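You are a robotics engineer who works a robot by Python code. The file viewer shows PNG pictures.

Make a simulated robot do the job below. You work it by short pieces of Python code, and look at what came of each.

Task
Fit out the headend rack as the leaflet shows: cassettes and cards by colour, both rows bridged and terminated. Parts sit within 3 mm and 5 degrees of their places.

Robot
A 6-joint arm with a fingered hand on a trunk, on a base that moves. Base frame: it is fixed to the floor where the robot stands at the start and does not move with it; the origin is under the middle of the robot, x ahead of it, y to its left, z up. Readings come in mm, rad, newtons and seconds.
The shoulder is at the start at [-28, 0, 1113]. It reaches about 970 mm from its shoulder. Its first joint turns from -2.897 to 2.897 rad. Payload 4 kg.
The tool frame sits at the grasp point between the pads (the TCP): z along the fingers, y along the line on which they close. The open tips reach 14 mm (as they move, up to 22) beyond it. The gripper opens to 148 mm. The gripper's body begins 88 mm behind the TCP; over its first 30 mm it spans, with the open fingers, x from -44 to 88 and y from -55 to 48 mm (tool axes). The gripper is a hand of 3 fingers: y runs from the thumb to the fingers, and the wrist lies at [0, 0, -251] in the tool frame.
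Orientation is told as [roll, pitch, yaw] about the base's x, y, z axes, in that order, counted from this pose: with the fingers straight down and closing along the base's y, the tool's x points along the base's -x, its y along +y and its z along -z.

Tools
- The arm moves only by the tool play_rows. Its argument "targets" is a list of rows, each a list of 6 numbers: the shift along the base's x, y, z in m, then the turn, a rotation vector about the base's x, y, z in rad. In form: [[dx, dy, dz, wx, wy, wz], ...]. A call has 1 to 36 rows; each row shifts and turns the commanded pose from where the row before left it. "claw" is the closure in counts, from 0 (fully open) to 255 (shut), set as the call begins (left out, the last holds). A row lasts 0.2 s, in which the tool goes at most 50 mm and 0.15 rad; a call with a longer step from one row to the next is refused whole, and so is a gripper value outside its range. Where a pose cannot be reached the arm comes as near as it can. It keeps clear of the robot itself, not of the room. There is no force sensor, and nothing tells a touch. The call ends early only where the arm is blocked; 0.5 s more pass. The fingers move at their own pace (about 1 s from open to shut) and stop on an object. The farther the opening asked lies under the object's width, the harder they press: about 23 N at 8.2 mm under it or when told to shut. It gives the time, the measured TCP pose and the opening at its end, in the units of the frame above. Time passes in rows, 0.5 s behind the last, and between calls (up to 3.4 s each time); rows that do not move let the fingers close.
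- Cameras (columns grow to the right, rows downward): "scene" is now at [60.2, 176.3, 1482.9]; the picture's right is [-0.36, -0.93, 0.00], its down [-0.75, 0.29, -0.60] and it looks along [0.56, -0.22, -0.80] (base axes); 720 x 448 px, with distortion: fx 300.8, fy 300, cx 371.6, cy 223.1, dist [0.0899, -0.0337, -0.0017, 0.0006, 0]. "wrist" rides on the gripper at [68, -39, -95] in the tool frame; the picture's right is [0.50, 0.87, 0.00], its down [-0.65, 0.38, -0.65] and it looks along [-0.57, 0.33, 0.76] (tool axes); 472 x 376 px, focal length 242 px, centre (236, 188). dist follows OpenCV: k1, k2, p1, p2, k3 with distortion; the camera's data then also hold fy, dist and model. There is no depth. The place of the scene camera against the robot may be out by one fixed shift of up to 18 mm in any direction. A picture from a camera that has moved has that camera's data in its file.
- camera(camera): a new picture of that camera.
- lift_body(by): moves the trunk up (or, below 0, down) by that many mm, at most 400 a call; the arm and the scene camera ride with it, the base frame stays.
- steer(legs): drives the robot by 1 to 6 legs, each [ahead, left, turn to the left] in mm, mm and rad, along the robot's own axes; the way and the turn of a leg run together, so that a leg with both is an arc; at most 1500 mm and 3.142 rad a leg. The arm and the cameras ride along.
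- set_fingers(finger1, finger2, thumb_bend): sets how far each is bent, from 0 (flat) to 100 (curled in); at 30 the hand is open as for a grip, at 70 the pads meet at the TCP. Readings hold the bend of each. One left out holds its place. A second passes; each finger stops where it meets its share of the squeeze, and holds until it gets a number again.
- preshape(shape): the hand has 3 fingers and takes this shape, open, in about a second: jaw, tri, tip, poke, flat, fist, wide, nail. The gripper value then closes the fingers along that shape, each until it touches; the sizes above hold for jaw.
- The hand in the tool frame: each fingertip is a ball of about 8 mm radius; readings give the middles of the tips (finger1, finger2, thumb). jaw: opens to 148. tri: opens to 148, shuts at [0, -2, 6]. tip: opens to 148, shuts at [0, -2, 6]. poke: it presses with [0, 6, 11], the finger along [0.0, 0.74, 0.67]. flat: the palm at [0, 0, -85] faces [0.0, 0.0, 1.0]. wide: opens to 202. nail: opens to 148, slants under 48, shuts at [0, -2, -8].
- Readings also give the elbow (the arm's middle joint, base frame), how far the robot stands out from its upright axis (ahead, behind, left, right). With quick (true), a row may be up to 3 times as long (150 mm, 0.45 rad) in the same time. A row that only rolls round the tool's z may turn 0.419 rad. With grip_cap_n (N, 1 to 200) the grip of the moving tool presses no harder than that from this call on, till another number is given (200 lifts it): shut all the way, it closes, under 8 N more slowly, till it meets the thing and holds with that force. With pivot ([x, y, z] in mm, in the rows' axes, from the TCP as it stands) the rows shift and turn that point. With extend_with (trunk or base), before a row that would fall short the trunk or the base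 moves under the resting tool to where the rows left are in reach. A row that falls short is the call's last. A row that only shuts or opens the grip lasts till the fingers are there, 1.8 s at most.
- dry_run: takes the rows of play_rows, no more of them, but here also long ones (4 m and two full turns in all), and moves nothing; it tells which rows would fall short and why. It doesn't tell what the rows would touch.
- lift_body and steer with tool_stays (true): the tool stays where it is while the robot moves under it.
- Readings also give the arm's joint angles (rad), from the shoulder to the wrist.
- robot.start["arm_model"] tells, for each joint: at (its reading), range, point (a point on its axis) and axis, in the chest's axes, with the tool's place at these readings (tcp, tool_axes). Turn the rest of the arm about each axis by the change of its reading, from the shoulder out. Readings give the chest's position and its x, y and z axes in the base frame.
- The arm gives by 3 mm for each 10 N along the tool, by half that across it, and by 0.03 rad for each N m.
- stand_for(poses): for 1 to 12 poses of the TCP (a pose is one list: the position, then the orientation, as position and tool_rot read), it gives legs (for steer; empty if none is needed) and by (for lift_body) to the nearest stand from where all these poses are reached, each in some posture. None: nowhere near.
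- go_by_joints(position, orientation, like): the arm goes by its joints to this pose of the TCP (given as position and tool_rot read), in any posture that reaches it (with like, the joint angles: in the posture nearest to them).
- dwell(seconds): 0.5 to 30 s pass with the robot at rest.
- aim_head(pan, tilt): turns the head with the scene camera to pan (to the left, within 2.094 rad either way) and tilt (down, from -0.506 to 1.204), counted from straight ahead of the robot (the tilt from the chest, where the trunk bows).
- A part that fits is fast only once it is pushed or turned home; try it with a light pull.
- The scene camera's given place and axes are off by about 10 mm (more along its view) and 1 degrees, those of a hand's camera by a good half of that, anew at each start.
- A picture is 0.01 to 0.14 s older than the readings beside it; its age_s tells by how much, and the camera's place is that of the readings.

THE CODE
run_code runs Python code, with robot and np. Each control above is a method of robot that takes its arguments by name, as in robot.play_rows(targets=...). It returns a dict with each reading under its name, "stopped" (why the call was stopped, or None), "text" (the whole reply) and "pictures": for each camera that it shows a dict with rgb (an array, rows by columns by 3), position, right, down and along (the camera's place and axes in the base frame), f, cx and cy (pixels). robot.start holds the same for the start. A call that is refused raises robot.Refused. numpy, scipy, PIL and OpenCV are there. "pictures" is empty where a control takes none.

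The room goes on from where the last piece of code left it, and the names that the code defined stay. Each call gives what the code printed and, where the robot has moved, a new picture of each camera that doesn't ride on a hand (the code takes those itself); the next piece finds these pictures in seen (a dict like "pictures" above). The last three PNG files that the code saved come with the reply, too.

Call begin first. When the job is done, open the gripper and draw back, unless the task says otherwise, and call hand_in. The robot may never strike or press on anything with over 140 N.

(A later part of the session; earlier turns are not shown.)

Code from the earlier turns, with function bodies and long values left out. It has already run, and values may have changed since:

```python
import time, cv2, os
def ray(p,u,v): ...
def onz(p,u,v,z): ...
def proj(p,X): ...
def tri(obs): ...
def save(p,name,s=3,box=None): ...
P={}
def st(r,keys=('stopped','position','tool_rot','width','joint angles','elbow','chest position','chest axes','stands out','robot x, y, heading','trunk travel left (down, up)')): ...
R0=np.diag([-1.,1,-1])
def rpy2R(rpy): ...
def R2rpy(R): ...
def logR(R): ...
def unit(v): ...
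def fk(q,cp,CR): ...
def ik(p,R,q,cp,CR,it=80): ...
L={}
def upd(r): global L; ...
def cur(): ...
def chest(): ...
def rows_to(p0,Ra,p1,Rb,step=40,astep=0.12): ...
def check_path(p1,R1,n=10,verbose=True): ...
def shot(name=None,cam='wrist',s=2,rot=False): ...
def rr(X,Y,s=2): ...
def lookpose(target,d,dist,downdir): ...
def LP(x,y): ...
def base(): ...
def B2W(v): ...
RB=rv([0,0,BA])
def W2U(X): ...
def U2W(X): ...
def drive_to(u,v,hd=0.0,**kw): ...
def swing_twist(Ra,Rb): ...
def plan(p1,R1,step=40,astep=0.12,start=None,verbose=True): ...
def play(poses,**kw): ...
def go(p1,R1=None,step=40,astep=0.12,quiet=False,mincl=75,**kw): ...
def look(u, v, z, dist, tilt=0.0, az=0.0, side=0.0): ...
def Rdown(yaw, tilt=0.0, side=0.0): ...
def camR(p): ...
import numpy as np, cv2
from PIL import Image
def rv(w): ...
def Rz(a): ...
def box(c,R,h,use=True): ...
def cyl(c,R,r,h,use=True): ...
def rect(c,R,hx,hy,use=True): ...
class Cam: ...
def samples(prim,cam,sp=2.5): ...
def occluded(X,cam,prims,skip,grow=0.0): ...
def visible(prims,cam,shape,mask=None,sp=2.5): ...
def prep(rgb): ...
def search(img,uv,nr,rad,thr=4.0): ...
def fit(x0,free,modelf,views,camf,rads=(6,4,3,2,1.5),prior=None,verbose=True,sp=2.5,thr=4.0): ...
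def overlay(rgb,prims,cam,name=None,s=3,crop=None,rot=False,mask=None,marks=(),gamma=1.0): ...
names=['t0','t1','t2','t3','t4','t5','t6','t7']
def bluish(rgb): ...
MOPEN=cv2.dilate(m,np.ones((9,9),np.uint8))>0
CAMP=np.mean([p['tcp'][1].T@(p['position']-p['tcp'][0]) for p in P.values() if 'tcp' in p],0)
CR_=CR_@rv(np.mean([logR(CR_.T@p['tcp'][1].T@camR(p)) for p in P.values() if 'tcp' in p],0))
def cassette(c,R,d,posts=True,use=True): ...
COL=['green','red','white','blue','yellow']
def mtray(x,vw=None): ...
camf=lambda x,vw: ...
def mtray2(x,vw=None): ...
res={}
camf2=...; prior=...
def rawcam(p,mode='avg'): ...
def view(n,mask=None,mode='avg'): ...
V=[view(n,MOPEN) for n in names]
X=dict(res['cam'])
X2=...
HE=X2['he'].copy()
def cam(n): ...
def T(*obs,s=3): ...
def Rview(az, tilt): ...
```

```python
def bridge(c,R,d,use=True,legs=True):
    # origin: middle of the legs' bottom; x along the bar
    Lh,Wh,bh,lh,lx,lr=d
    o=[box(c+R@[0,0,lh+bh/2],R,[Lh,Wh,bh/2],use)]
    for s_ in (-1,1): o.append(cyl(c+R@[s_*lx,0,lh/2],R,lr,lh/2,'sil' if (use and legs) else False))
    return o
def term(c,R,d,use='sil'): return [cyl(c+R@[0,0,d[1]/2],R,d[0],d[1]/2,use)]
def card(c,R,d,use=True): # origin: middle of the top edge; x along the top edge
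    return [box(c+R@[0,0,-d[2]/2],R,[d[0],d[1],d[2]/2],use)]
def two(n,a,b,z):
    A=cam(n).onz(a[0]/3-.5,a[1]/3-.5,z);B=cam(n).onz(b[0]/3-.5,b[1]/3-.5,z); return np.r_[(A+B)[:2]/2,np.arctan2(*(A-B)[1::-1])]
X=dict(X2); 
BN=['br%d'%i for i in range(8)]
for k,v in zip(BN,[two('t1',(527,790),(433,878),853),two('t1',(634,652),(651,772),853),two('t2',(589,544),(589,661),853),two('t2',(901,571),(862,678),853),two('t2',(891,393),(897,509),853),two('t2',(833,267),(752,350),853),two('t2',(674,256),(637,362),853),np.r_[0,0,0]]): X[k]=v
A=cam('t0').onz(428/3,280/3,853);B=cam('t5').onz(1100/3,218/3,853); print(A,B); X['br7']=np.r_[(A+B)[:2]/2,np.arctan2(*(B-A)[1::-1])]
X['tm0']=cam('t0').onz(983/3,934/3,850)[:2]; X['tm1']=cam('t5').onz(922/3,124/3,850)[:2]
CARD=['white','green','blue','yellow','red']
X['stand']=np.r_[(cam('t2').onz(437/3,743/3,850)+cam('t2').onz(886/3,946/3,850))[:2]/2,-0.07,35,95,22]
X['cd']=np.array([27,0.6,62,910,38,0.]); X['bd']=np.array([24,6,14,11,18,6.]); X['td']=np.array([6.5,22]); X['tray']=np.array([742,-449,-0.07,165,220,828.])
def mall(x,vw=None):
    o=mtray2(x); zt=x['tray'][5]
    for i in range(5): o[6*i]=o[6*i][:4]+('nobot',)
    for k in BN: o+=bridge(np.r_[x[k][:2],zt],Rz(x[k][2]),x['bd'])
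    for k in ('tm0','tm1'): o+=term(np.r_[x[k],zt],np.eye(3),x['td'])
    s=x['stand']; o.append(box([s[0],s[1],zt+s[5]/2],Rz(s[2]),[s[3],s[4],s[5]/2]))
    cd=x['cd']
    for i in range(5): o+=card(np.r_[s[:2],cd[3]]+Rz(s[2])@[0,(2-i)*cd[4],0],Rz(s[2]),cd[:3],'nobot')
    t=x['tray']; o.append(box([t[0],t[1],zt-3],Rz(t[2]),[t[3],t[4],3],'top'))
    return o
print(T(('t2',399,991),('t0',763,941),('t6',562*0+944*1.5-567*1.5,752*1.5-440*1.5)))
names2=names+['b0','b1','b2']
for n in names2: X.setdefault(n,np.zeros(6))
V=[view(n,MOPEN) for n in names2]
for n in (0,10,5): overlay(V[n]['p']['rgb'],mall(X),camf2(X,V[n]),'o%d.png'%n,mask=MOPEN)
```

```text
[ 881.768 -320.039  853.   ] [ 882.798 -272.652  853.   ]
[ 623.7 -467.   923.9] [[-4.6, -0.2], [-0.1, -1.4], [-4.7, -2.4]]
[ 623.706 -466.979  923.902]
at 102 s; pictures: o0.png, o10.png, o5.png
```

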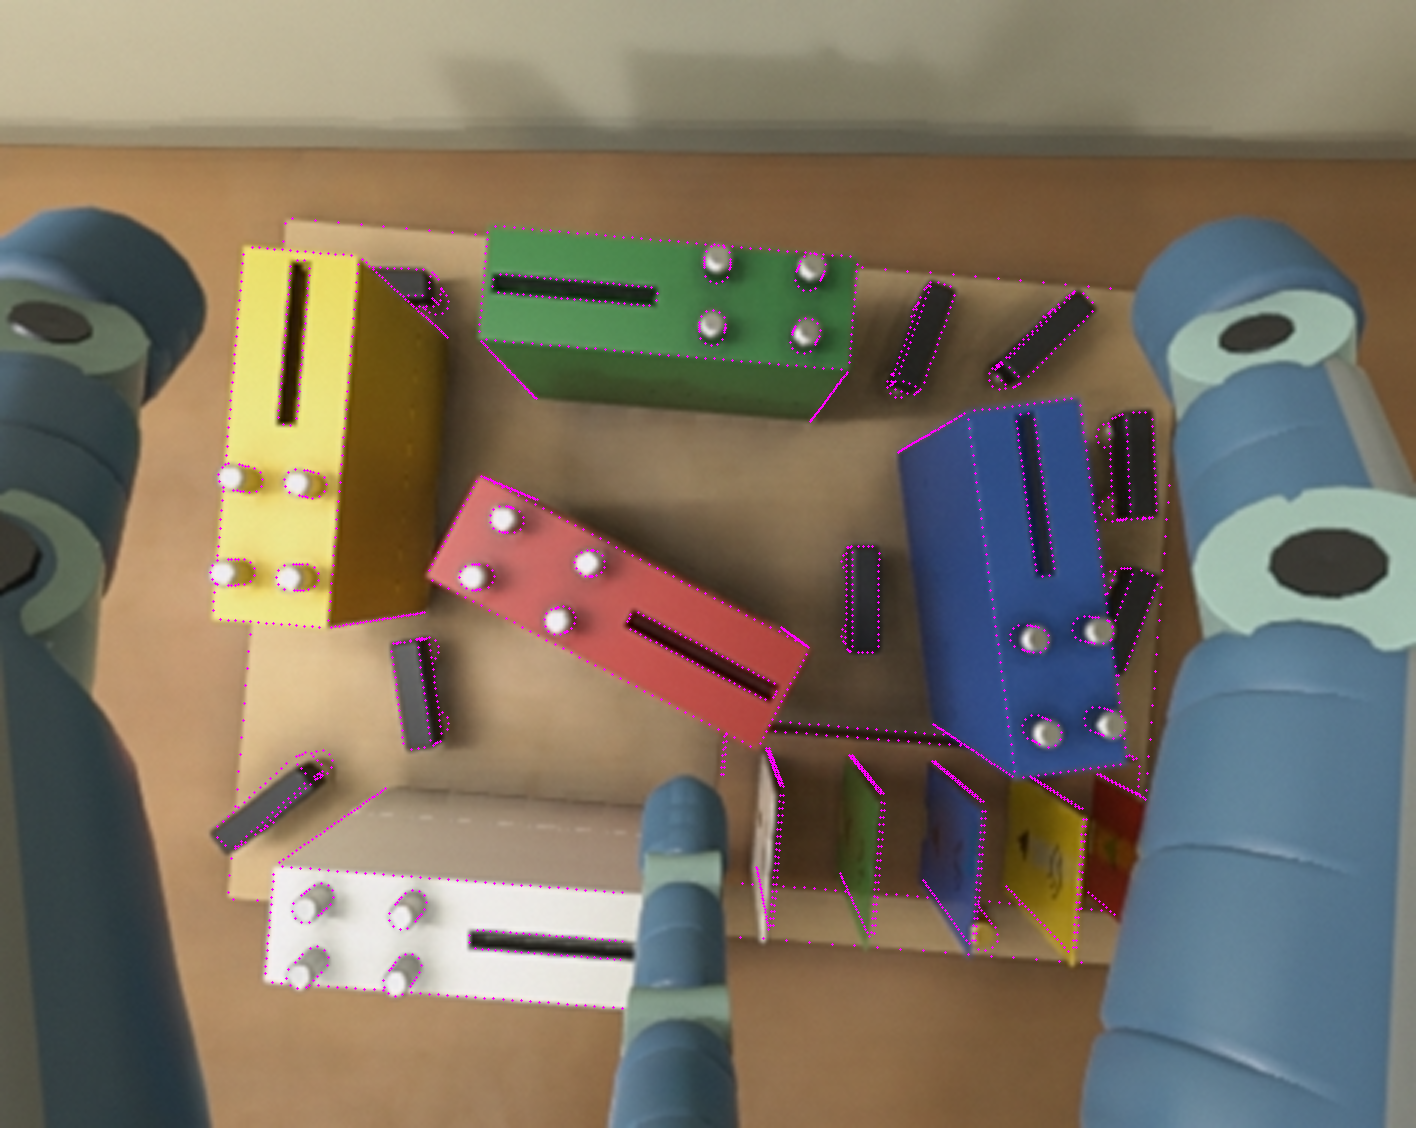

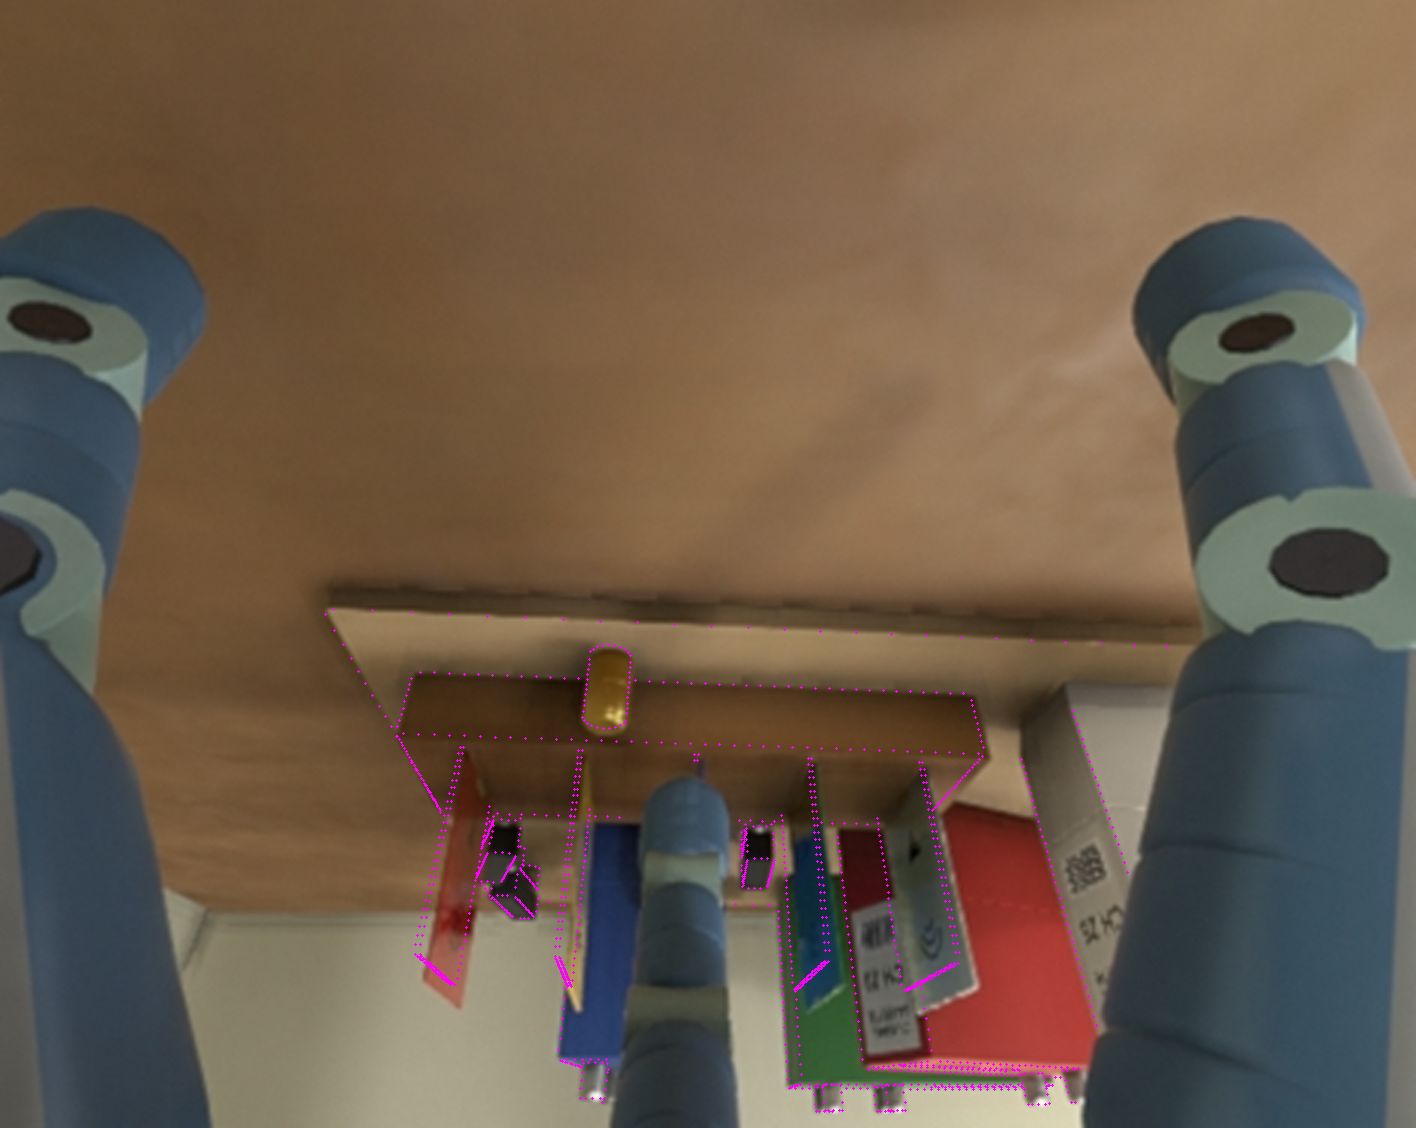

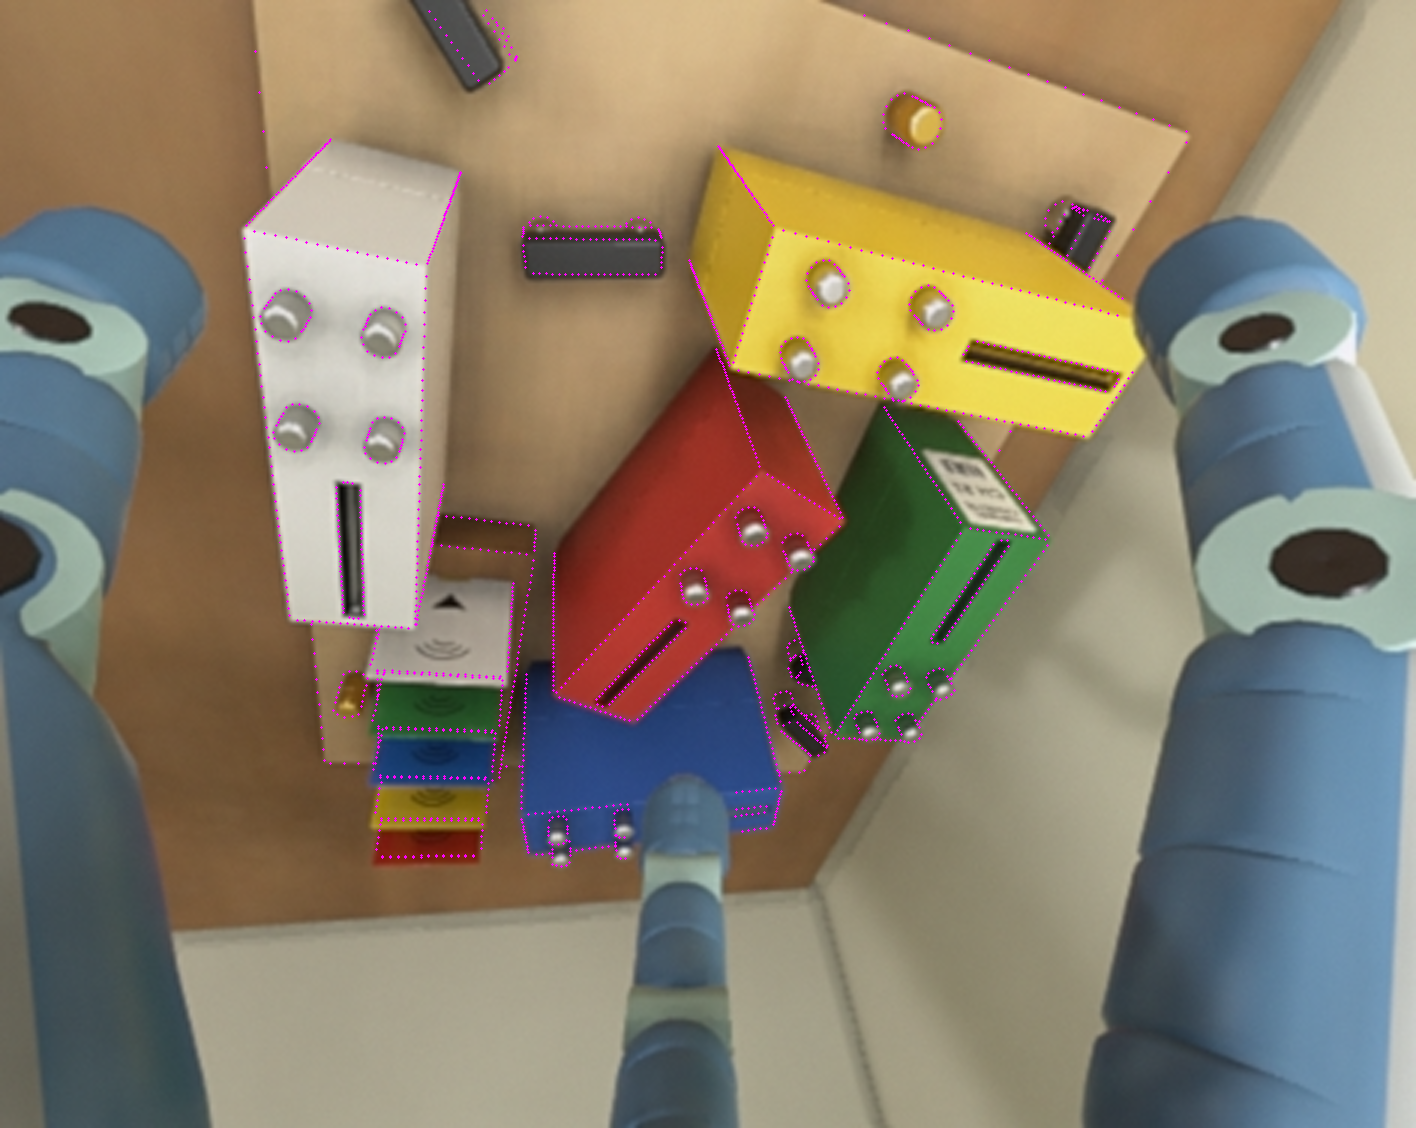

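```python
X['cd']=np.array([27,0.6,68,917,38,0.]); X['stand'][:2]+=[-1.5,1]; X['br0'][0]-=3
prior2=lambda x: np.concatenate([x[n]/np.array([0.4,0.4,0.4,.0008,.0008,.0008])*0.7 for n in names2])
t=time.time()
X3,inf=fit(X,dict(stand=None,cd=[0,3,4],tray=None,bd=None,td=None,tm0=None,tm1=None,**{k:None for k in BN},b0=None,b1=None,b2=None),mall,V,camf2,rads=(4,3,2),sp=4,prior=prior2)
X3,inf=fit(X3,dict(he=None,z=None,stand=None,cd=[0,3,4],tray=None,bd=None,td=None,tm0=None,tm1=None,**{k:None for k in BN+COL+names2}),mall,V,camf2,rads=(1.5,),sp=4,prior=prior2)
print(time.time()-t)
for k,v in X3.items(): print(k,v)
overlay(V[9]['p']['rgb'],mall(X3),camf2(X3,V[9]),'o0.png',mask=MOPEN,s=8,crop=(140,190,300,280),rot=True)
overlay(V[10]['p']['rgb'],mall(X3),camf2(X3,V[10]),'o1.png',mask=MOPEN,s=6,crop=(100,190,360,376),rot=True)
```

```text
fit n 12312 med 0.22 inl 0.84
fit n 12155 med 0.21 inl 0.86
38.03110480308533
he [ 3.239 -1.99   5.051  0.012  0.011 -0.004]
d [ 64.741  19.902  91.322  15.932  47.841  10.978   4.382  10.02  -61.523  -4.154   3.253]
z [928.11]
yellow [ 798.206 -299.856    3.071]
red [ 738.47  -415.491    1.098]
green [ 848.283 -431.985   -1.643]
blue [ 748.449 -565.436    3.28 ]
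white [ 625.524 -361.055    1.499]
t0 [ 0.006 -0.323 -0.343  0.     0.001  0.   ]
t1 [ 0.36  -0.11   0.972  0.    -0.    -0.001]
t2 [ 0.069  0.146  0.041 -0.    -0.001 -0.002]
t3 [-0.106  0.117  0.038 -0.     0.     0.001]
t4 [ 0.201 -0.006  0.146 -0.     0.     0.   ]
t5 [-0.272 -0.125 -0.823  0.    -0.    -0.   ]
t6 [-0.453  0.45  -0.26  -0.001 -0.    -0.   ]
t7 [-0.083 -0.255 -0.101  0.    -0.001  0.   ]
br0 [ 643.791 -248.916   -0.913]
br1 [ 695.947 -315.365    0.164]
br2 [ 740.727 -518.748    0.015]
br3 [ 731.994 -638.765   -0.36 ]
br4 [ 803.619 -644.207    0.065]
br5 [ 861.857 -601.081   -0.835]
br6 [ 861.382 -544.659   -0.36 ]
br7 [ 881.693 -294.787    1.558]
tm0 [ 589.059 -574.533]
tm1 [ 802.043 -255.48 ]
stand [ 640.13  -546.147   -0.072   34.824   94.371   24.056]
cd [ 26.766   0.6    68.    916.386  37.854   0.   ]
bd [24.269  6.463 11.736 13.644 18.04   6.211]
td [ 6.592 20.517]
tray [ 741.811 -448.708   -0.071  164.281  219.057  828.219]
b0 [ 0.383 -0.781  0.077  0.001  0.     0.   ]
b1 [-0.407  0.532  0.429 -0.    -0.     0.   ]
b2 [ 0.3    0.353 -0.178 -0.     0.001  0.001]
at 102 s; pictures: o0.png, o1.png
```

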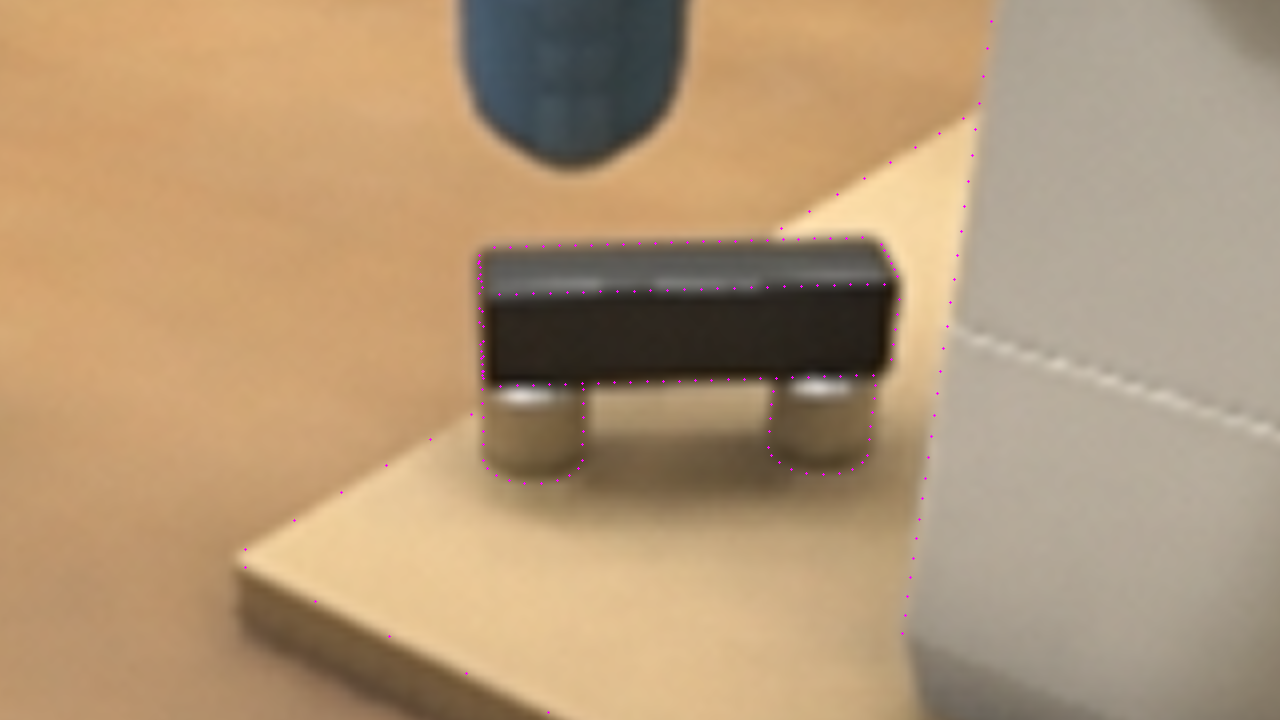

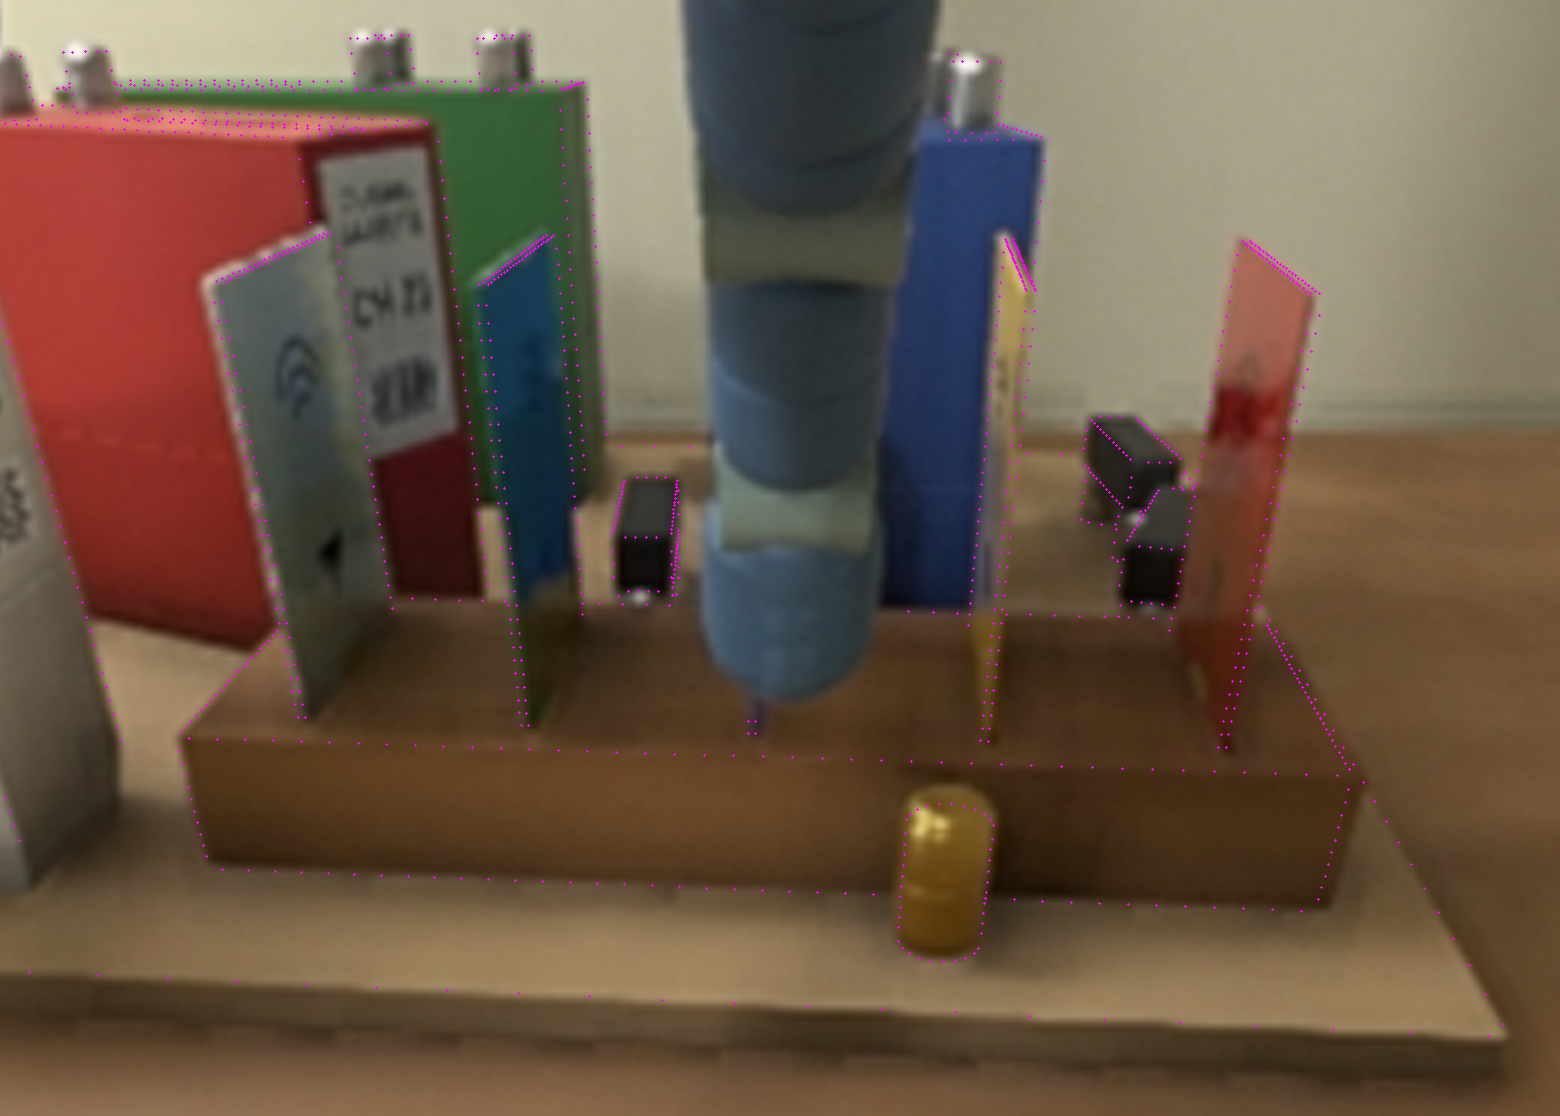

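```python
HE=X3['he'].copy(); TR=X3
import pickle
def dump(): pickle.dump(dict(P=P,TR=TR,HE=HE),open('state.pkl','wb'))
dump()
go(U2W([450,-450,1100]),Rdown(-0.5))
drive_to(55,-20); 
upd(robot.aim_head(pan=-0.1,tilt=0.7))
go(U2W([640,-20,1020]),Rdown(0.5)); shot('r0',s=2,rot=True)
go(U2W([760,30,1010]),Rdown(0.9,0.3)); shot('r1',s=3,rot=True)
```

```text
plan q [ 0.13  0.09  0.    2.04  0.01  0.93 -1.2 ] wrist [ 450. -450. 1351.] shelf cl 305
 go err(u) [-1.5  3.4 -0.1] [ 0.003 -0.004  0.001] w 147.3
base now [ 49.2 -17.8   0. ] -0.001
plan q [ 0.01  0.66  0.    1.36  0.    1.04 -2.08] wrist [ 640.  -20. 1271.] shelf cl 143
 go err(u) [ 0.7 -0.4 -0.8] [-0.001 -0.004 -0.001] w 147.3
plan q [-0.07  0.82  0.    1.11 -0.04  0.83 -2.38] wrist [ 686.   30. 1250.] shelf cl 126
 go err(u) [ 0.1 -0.3  1.9] [-0.002  0.007  0.002] w 147.3
at 113 s; pictures: scene, r0.png, r1.png
```

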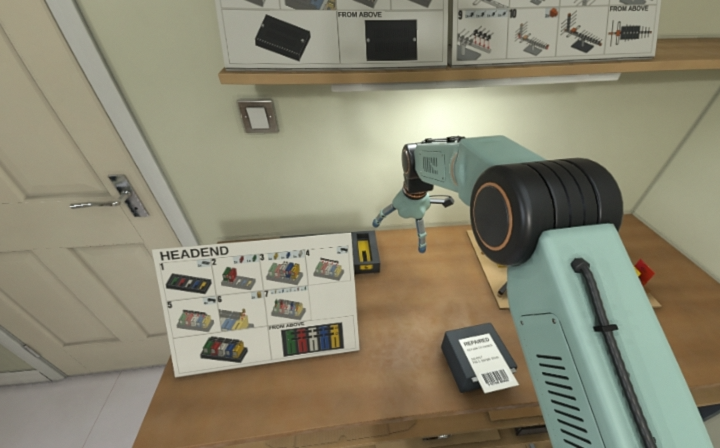

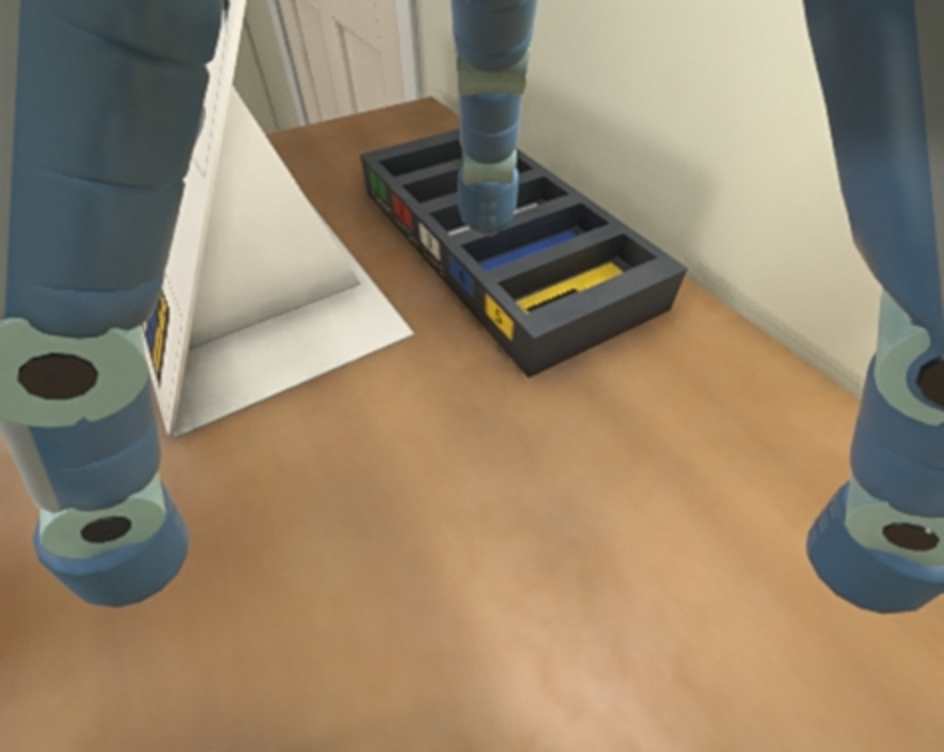

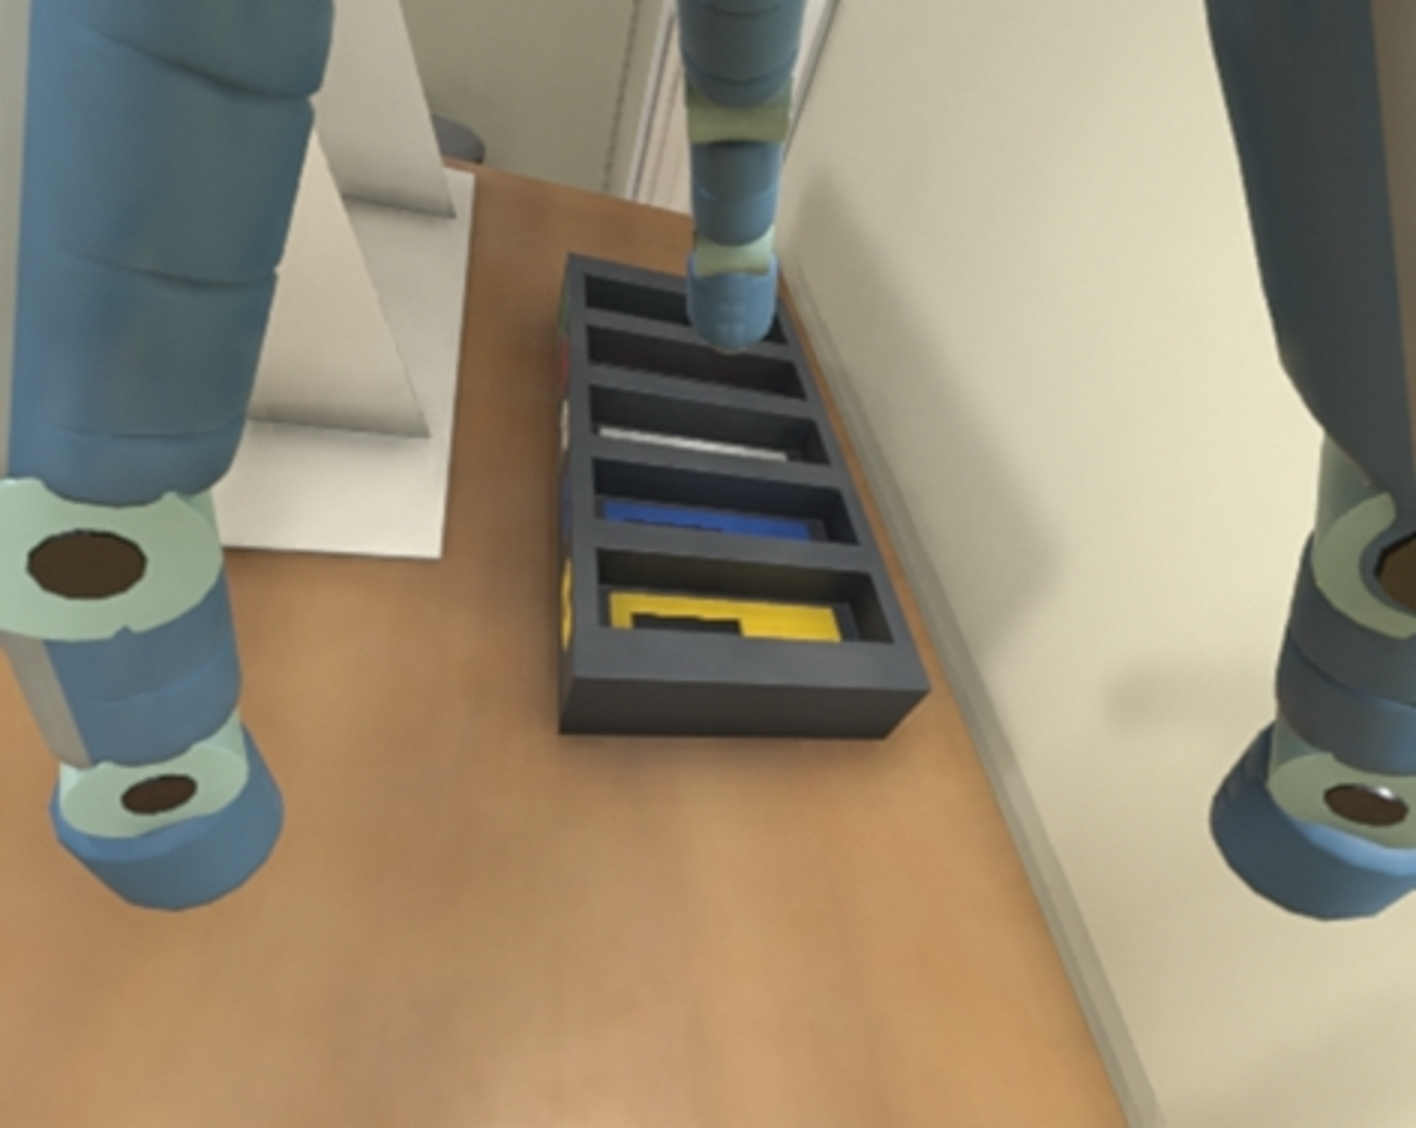

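```python
def un(X,Y,s): return (472-X/s)*3,(376-Y/s)*3   # from a turned picture to scale-3 coordinates
for nm,a,b in (('FR top',(527,339),(573,678)),('BR top',(687,269),(930,690)),('FL top',(361,155),(570,254)),('FR bot',(529,376),(560,733)),('BR bot',(671,308),(884,739)),('stand BR',(413,335),(441,557))):
    print(nm,end=' '); T(('r0',*un(*a,2)),('r1',*un(*b,3)))
go(U2W([700,0,1030]),Rdown(-1.5,0.3))
go(*look(835,100,860,300,0.0,0.3)); shot('r2',s=3)
```

```text
FR top [757.3 104.8 859.6] [[-0.7, -0.9], [0.3, 1.5]]
BR top [905.1  97.6 869. ] [[-0.1, -0.1], [0.0, 0.1]]
FL top [759.6 417.6 866.3] [[-0.1, -0.2], [-0.0, 0.2]]
FR bot [757.1  98.3 826.6] [[-0.2, -0.2], [0.1, 0.4]]
BR bot [901.7  95.2 831. ] [[-0.2, -0.2], [0.1, 0.4]]
stand BR [703.5 191.  819.7] [[0.1, 0.2], [-0.0, -0.2]]
plan q [-0.02  0.63  0.    1.43 -0.01  0.71 -0.03] wrist [ 626.   -0. 1269.] shelf cl 124
 go err(u) [-0.7 -0.3 -0.5] [-0.007  0.004 -0.01 ] w 147.3
plan q [-0.1   0.84  0.    1.14  0.32  0.39  1.65] wrist [ 681.   52. 1227.] shelf cl 144
 go err(u) [ 0.9  0.2 -0.1] [-0.006 -0.006  0.   ] w 147.3
at 121 s; pictures: scene, r2.png
```

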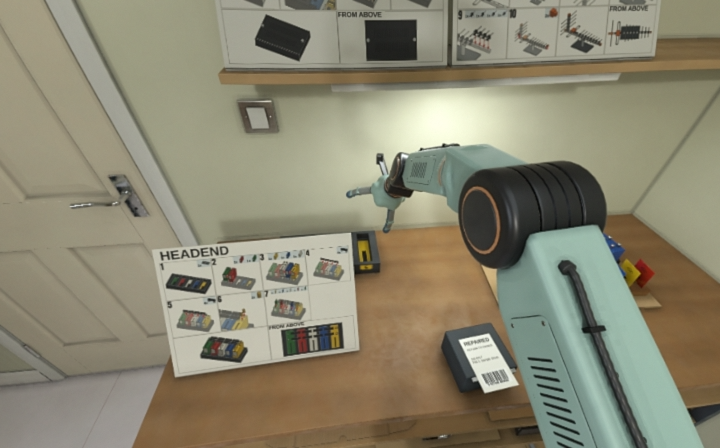

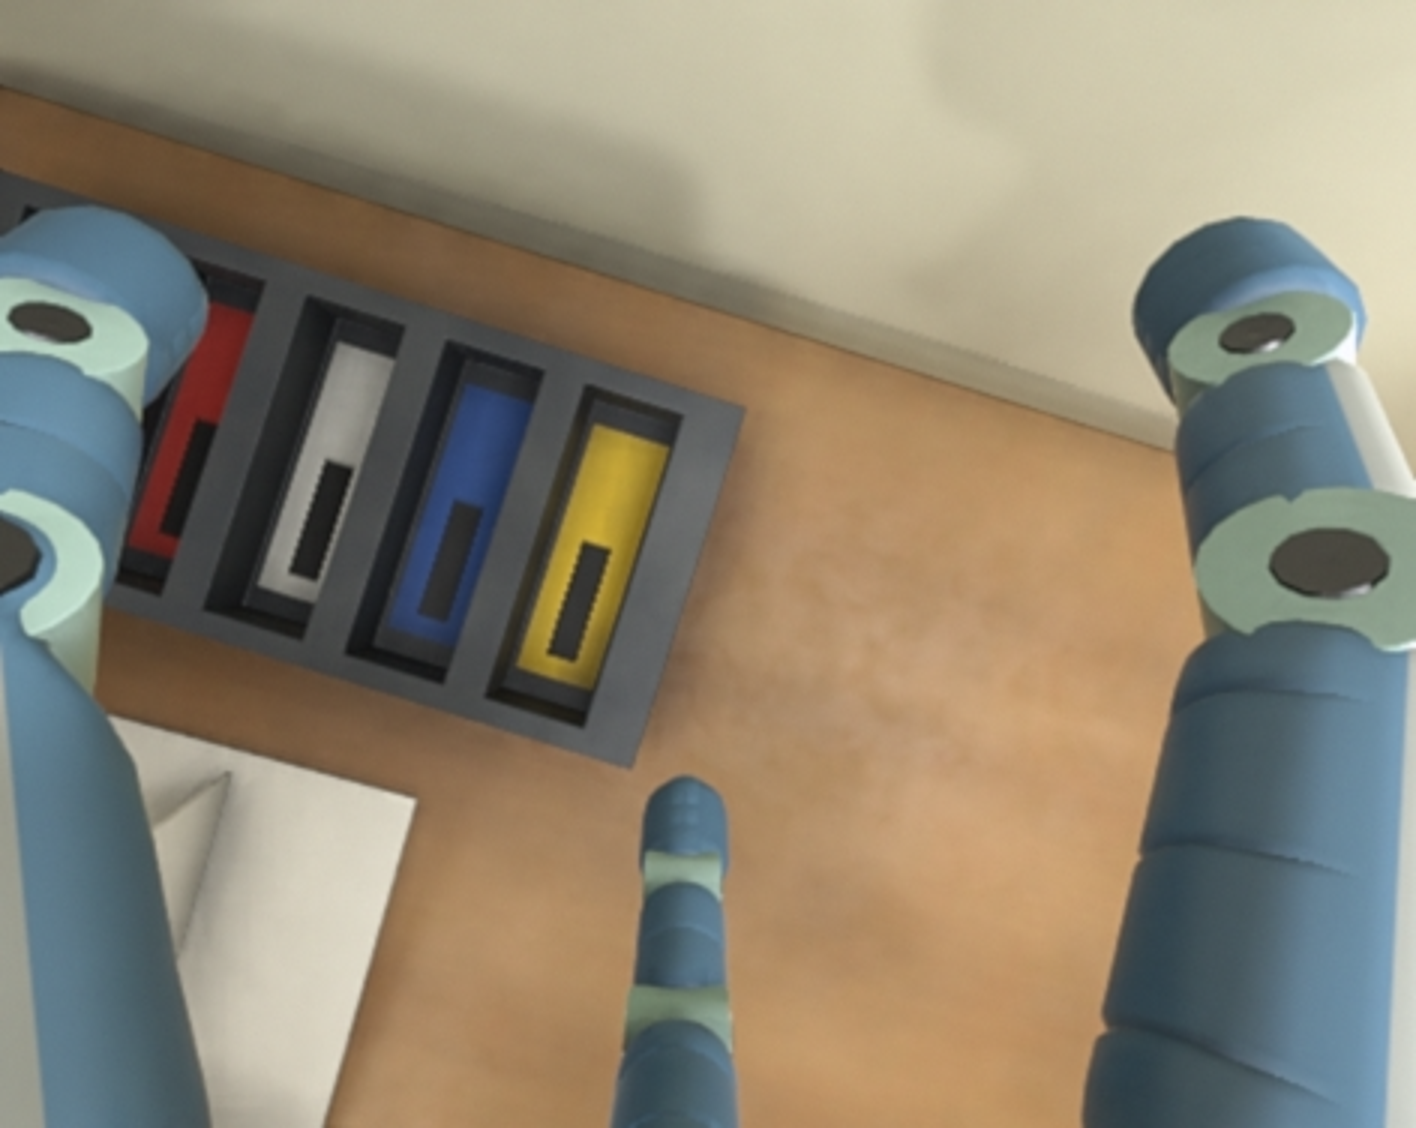

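```python
def rack(c,R,d,use=True,pockets=range(5)):
    hx,hy,H,px,py,pitch=d
    o=[box(c+R@[0,0,-H/2],R,[hx,hy,H/2],use)]
    for i in pockets: o.append(rect(c+R@[0,(2-i)*pitch,0],R,px,py,bool(use)))
    return o
def fitv(X0,free,modelf,ns,mask=None,rads=(5,3,2,1.5),pv=True,**kw):
    V=[view(n,mask if mask is not None else MOPEN) for n in ns]
    X=dict(X0); X['he']=HE
    for n in ns: X[n]=np.zeros(6)
    fr=dict(free); pr=None
    if pv and len(ns)>1:
        fr.update({n:None for n in ns}); pr=lambda x: np.concatenate([x[n]/np.array([0.4,0.4,0.4,.0008,.0008,.0008])*0.7 for n in ns])
    X,inf=fit(X,fr,modelf,V,camf2,rads=rads,prior=pr,**kw)
    return X,V
mr=lambda x,vw=None: rack(x['rk'][:3],Rz(x['rk'][3]),x['rd'])
XR,V=fitv(dict(rk=[833,258,866,0.0],rd=[75,160,44,65.5,20.5,58]),dict(rk=None,rd=None),mr,['r0','r1','r2'],rads=(6,4,3,2,1.5))
print(XR['rk'],XR['rd']); RK0=XR['rk'].copy(); RD=XR['rd'].copy()
overlay(V[2]['p']['rgb'],mr(XR),camf2(XR,V[2]),'o0.png',mask=MOPEN,s=4,crop=(0,40,300,300))
c=cam('r2'); print('wall',c.onz(600/3,272/3,822),c.onz(1100/3,432/3,822),'stand',c.onz(416/3,798/3,824),c.onz(120/3,718/3,824))
S4=seen['scene']; save(S4,'a.png',4,box=(330,280,560,420))
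```

```text
fit n 1579 med 0.12 inl 0.95
[832.724 256.964 867.603  -0.003] [ 75.367 158.692  44.242  65.116  20.468  57.637]
wall [957.995 180.541 822.   ] [957.711 -62.7   822.   ] stand [704.555 186.788 824.   ] [699.805 323.481 824.   ]
at 121 s; pictures: o0.png, a.png
```

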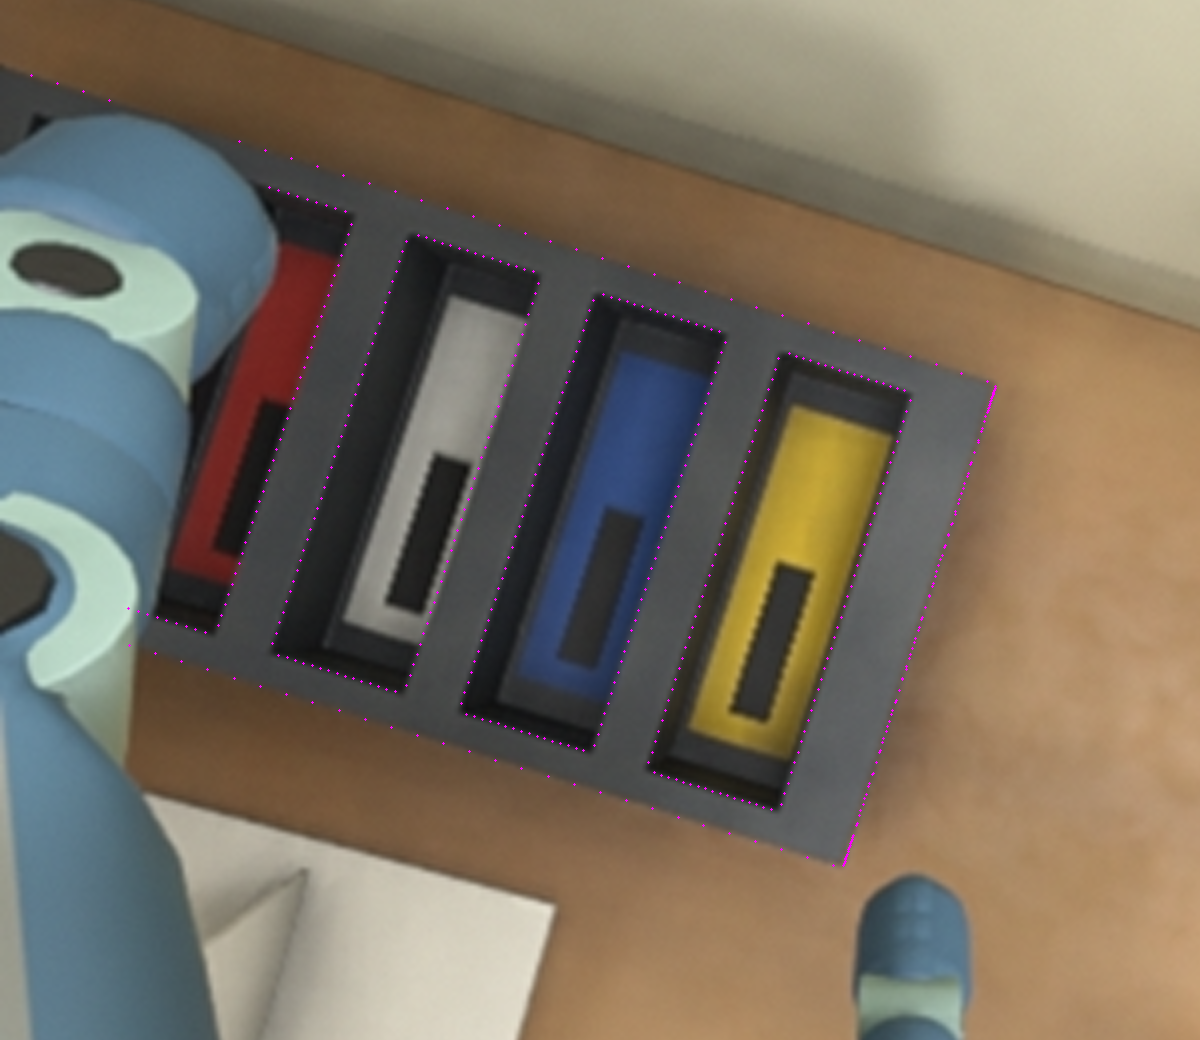

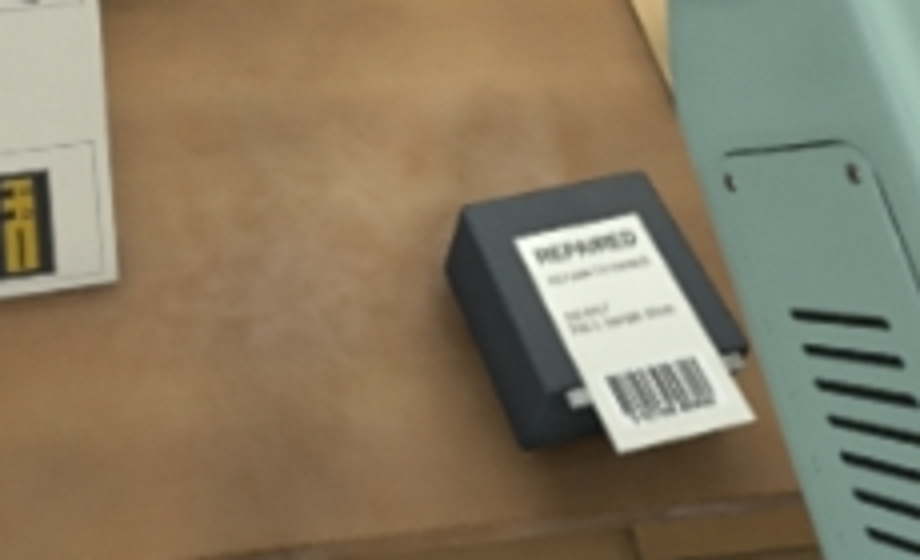

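```python
go(U2W([600,0,1050]),Rdown(-1.57,0.0))
Z=[[0.]*6]
def grip(c,n=1,**kw):
    r=upd(robot.play_rows(targets=Z*n,claw=int(c),**kw)); return r
tab={}
for shp in ('jaw','tip','nail'):
    upd(robot.preshape(shape=shp)); tab[shp]=[]
    for c in (0,60,100,130,160,190,210,230,245,255):
        grip(c,2); tab[shp].append((c,L['width'],np.array(L['fingertips']))); print(shp,c,L['width'],L['bend'],L['fingertips'])
        if c in (210,255): shot('h%s%d'%(shp,c),s=1)
upd(robot.preshape(shape='jaw'))
im=np.vstack([np.hstack([P['h%s%d'%(s_,c)]['rgb'] for s_ in tab]) for c in (210,255)]); Image.fromarray(im).save('a.png')
for f in os.listdir('.'):
    if f.startswith('h') and f.endswith('.png'): os.remove(f)
```

```text
plan q [-0.02  0.52  0.    1.52 -0.    1.02  0.03] wrist [ 600.   -0. 1301.] shelf cl 140
 go err(u) [-1.5 -0.4  0.2] [-0.002 -0.004  0.006] w 147.3
jaw 0 147.3 [30.0, 30.0, 30.0] [[70.7, 41.1, 5.8], [-70.7, 41.1, 6.0], [0.3, -81.5, 5.4]]
jaw 60 111.6 [40.0, 40.0, 40.0] [[54.6, 30.4, 6.5], [-55.3, 32.1, 7.2], [-0.1, -64.4, 5.4]]
jaw 100 89.0 [46.0, 46.0, 46.0] [[46.0, 26.1, 7.0], [-45.0, 26.3, 5.6], [-0.1, -53.2, 5.7]]
jaw 130 71.7 [50.0, 51.0, 51.0] [[37.5, 22.0, 5.4], [-37.7, 21.1, 6.4], [0.0, -43.6, 5.8]]
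jaw 160 54.3 [55.0, 55.0, 56.0] [[31.4, 17.4, 6.5], [-30.8, 17.6, 5.6], [0.1, -35.2, 6.1]]
jaw 190 36.9 [60.0, 60.0, 60.0] [[23.0, 13.7, 5.7], [-23.1, 13.4, 5.8], [-0.2, -27.2, 5.7]]
jaw 210 26.0 [63.0, 63.0, 63.0] [[17.3, 9.7, 6.3], [-18.7, 9.4, 5.7], [0.2, -21.7, 5.5]]
jaw 230 14.9 [66.0, 66.0, 66.0] [[13.4, 6.7, 5.3], [-13.8, 8.5, 6.3], [0.1, -15.3, 6.1]]
jaw 245 5.5 [69.0, 69.0, 68.0] [[9.1, 5.3, 6.0], [-9.6, 4.2, 6.3], [0.0, -10.0, 6.1]]
jaw 255 0.0 [71.0, 71.0, 70.0] [[4.1, 2.9, 5.4], [-5.0, 2.6, 6.2], [-0.3, -5.9, 3.9]]
tip 0 147.7 [30.0, 30.0, 30.0] [[71.4, 41.0, 6.1], [-71.5, 41.3, 5.5], [-0.6, -82.1, 7.0]]
tip 60 109.9 [40.0, 40.0, 40.0] [[54.9, 31.8, 6.2], [-55.8, 32.6, 6.2], [-0.1, -64.2, 5.7]]
tip 100 89.4 [46.0, 46.0, 46.0] [[45.0, 26.3, 6.1], [-44.8, 25.9, 6.0], [0.3, -52.8, 6.1]]
tip 130 72.6 [51.0, 51.0, 50.0] [[38.2, 21.9, 5.5], [-37.2, 22.0, 4.5], [-0.1, -44.1, 6.1]]
tip 160 55.9 [56.0, 55.0, 55.0] [[29.7, 16.9, 6.8], [-30.4, 17.2, 4.2], [0.7, -35.5, 5.6]]
tip 190 38.9 [61.0, 60.0, 60.0] [[22.2, 12.4, 4.9], [-23.2, 13.1, 4.7], [0.7, -26.2, 5.7]]
tip 210 25.4 [63.0, 63.0, 64.0] [[17.8, 9.4, 5.5], [-18.2, 10.8, 5.6], [-0.4, -21.6, 5.9]]
tip 230 13.3 [66.0, 66.0, 67.0] [[13.4, 7.4, 6.0], [-13.0, 7.9, 5.5], [-0.4, -14.6, 6.3]]
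tip 245 5.9 [69.0, 69.0, 69.0] [[9.2, 6.1, 6.1], [-9.1, 5.4, 5.4], [0.2, -10.3, 6.6]]
tip 255 0.0 [71.0, 71.0, 70.0] [[4.2, 3.0, 5.3], [-5.2, 2.6, 5.7], [0.2, -5.4, 5.3]]
nail 0 147.4 [30.0, 30.0, 30.0] [[70.8, 41.4, 5.4], [-71.4, 41.3, 6.3], [-0.8, -81.8, 5.8]]
nail 60 110.2 [40.0, 40.0, 40.0] [[55.2, 31.5, 6.2], [-55.3, 32.3, 6.5], [0.2, -63.7, 5.3]]
nail 100 89.0 [46.0, 46.0, 46.0] [[44.4, 26.0, 5.7], [-44.7, 25.4, 6.0], [0.1, -52.4, 5.7]]
nail 130 71.9 [51.0, 51.0, 51.0] [[38.4, 22.0, 5.5], [-38.4, 21.6, 5.8], [-0.5, -44.4, 5.9]]
nail 160 52.5 [58.0, 58.0, 44.0] [[30.1, 17.7, -3.4], [-30.2, 18.3, -3.8], [0.7, -35.0, -3.4]]
nail 190 37.5 [65.0, 64.0, 53.0] [[22.9, 12.9, -7.4], [-22.6, 14.1, -8.0], [-0.1, -27.3, -7.6]]
nail 210 24.9 [69.0, 69.0, 56.0] [[18.2, 10.0, -9.1], [-17.0, 10.0, -9.0], [-0.5, -22.1, -8.2]]
nail 230 13.0 [72.0, 72.0, 60.0] [[11.5, 7.1, -9.1], [-11.3, 7.1, -9.4], [0.1, -13.6, -9.3]]
nail 245 5.2 [74.0, 73.0, 62.0] [[8.6, 5.6, -7.8], [-8.9, 4.3, -7.8], [0.1, -11.2, -8.0]]
nail 255 0.1 [75.0, 75.0, 65.0] [[5.4, 3.5, -8.5], [-4.9, 3.7, -8.2], [-0.2, -6.2, -8.2]]
at 164 s; pictures: scene, a.png
```

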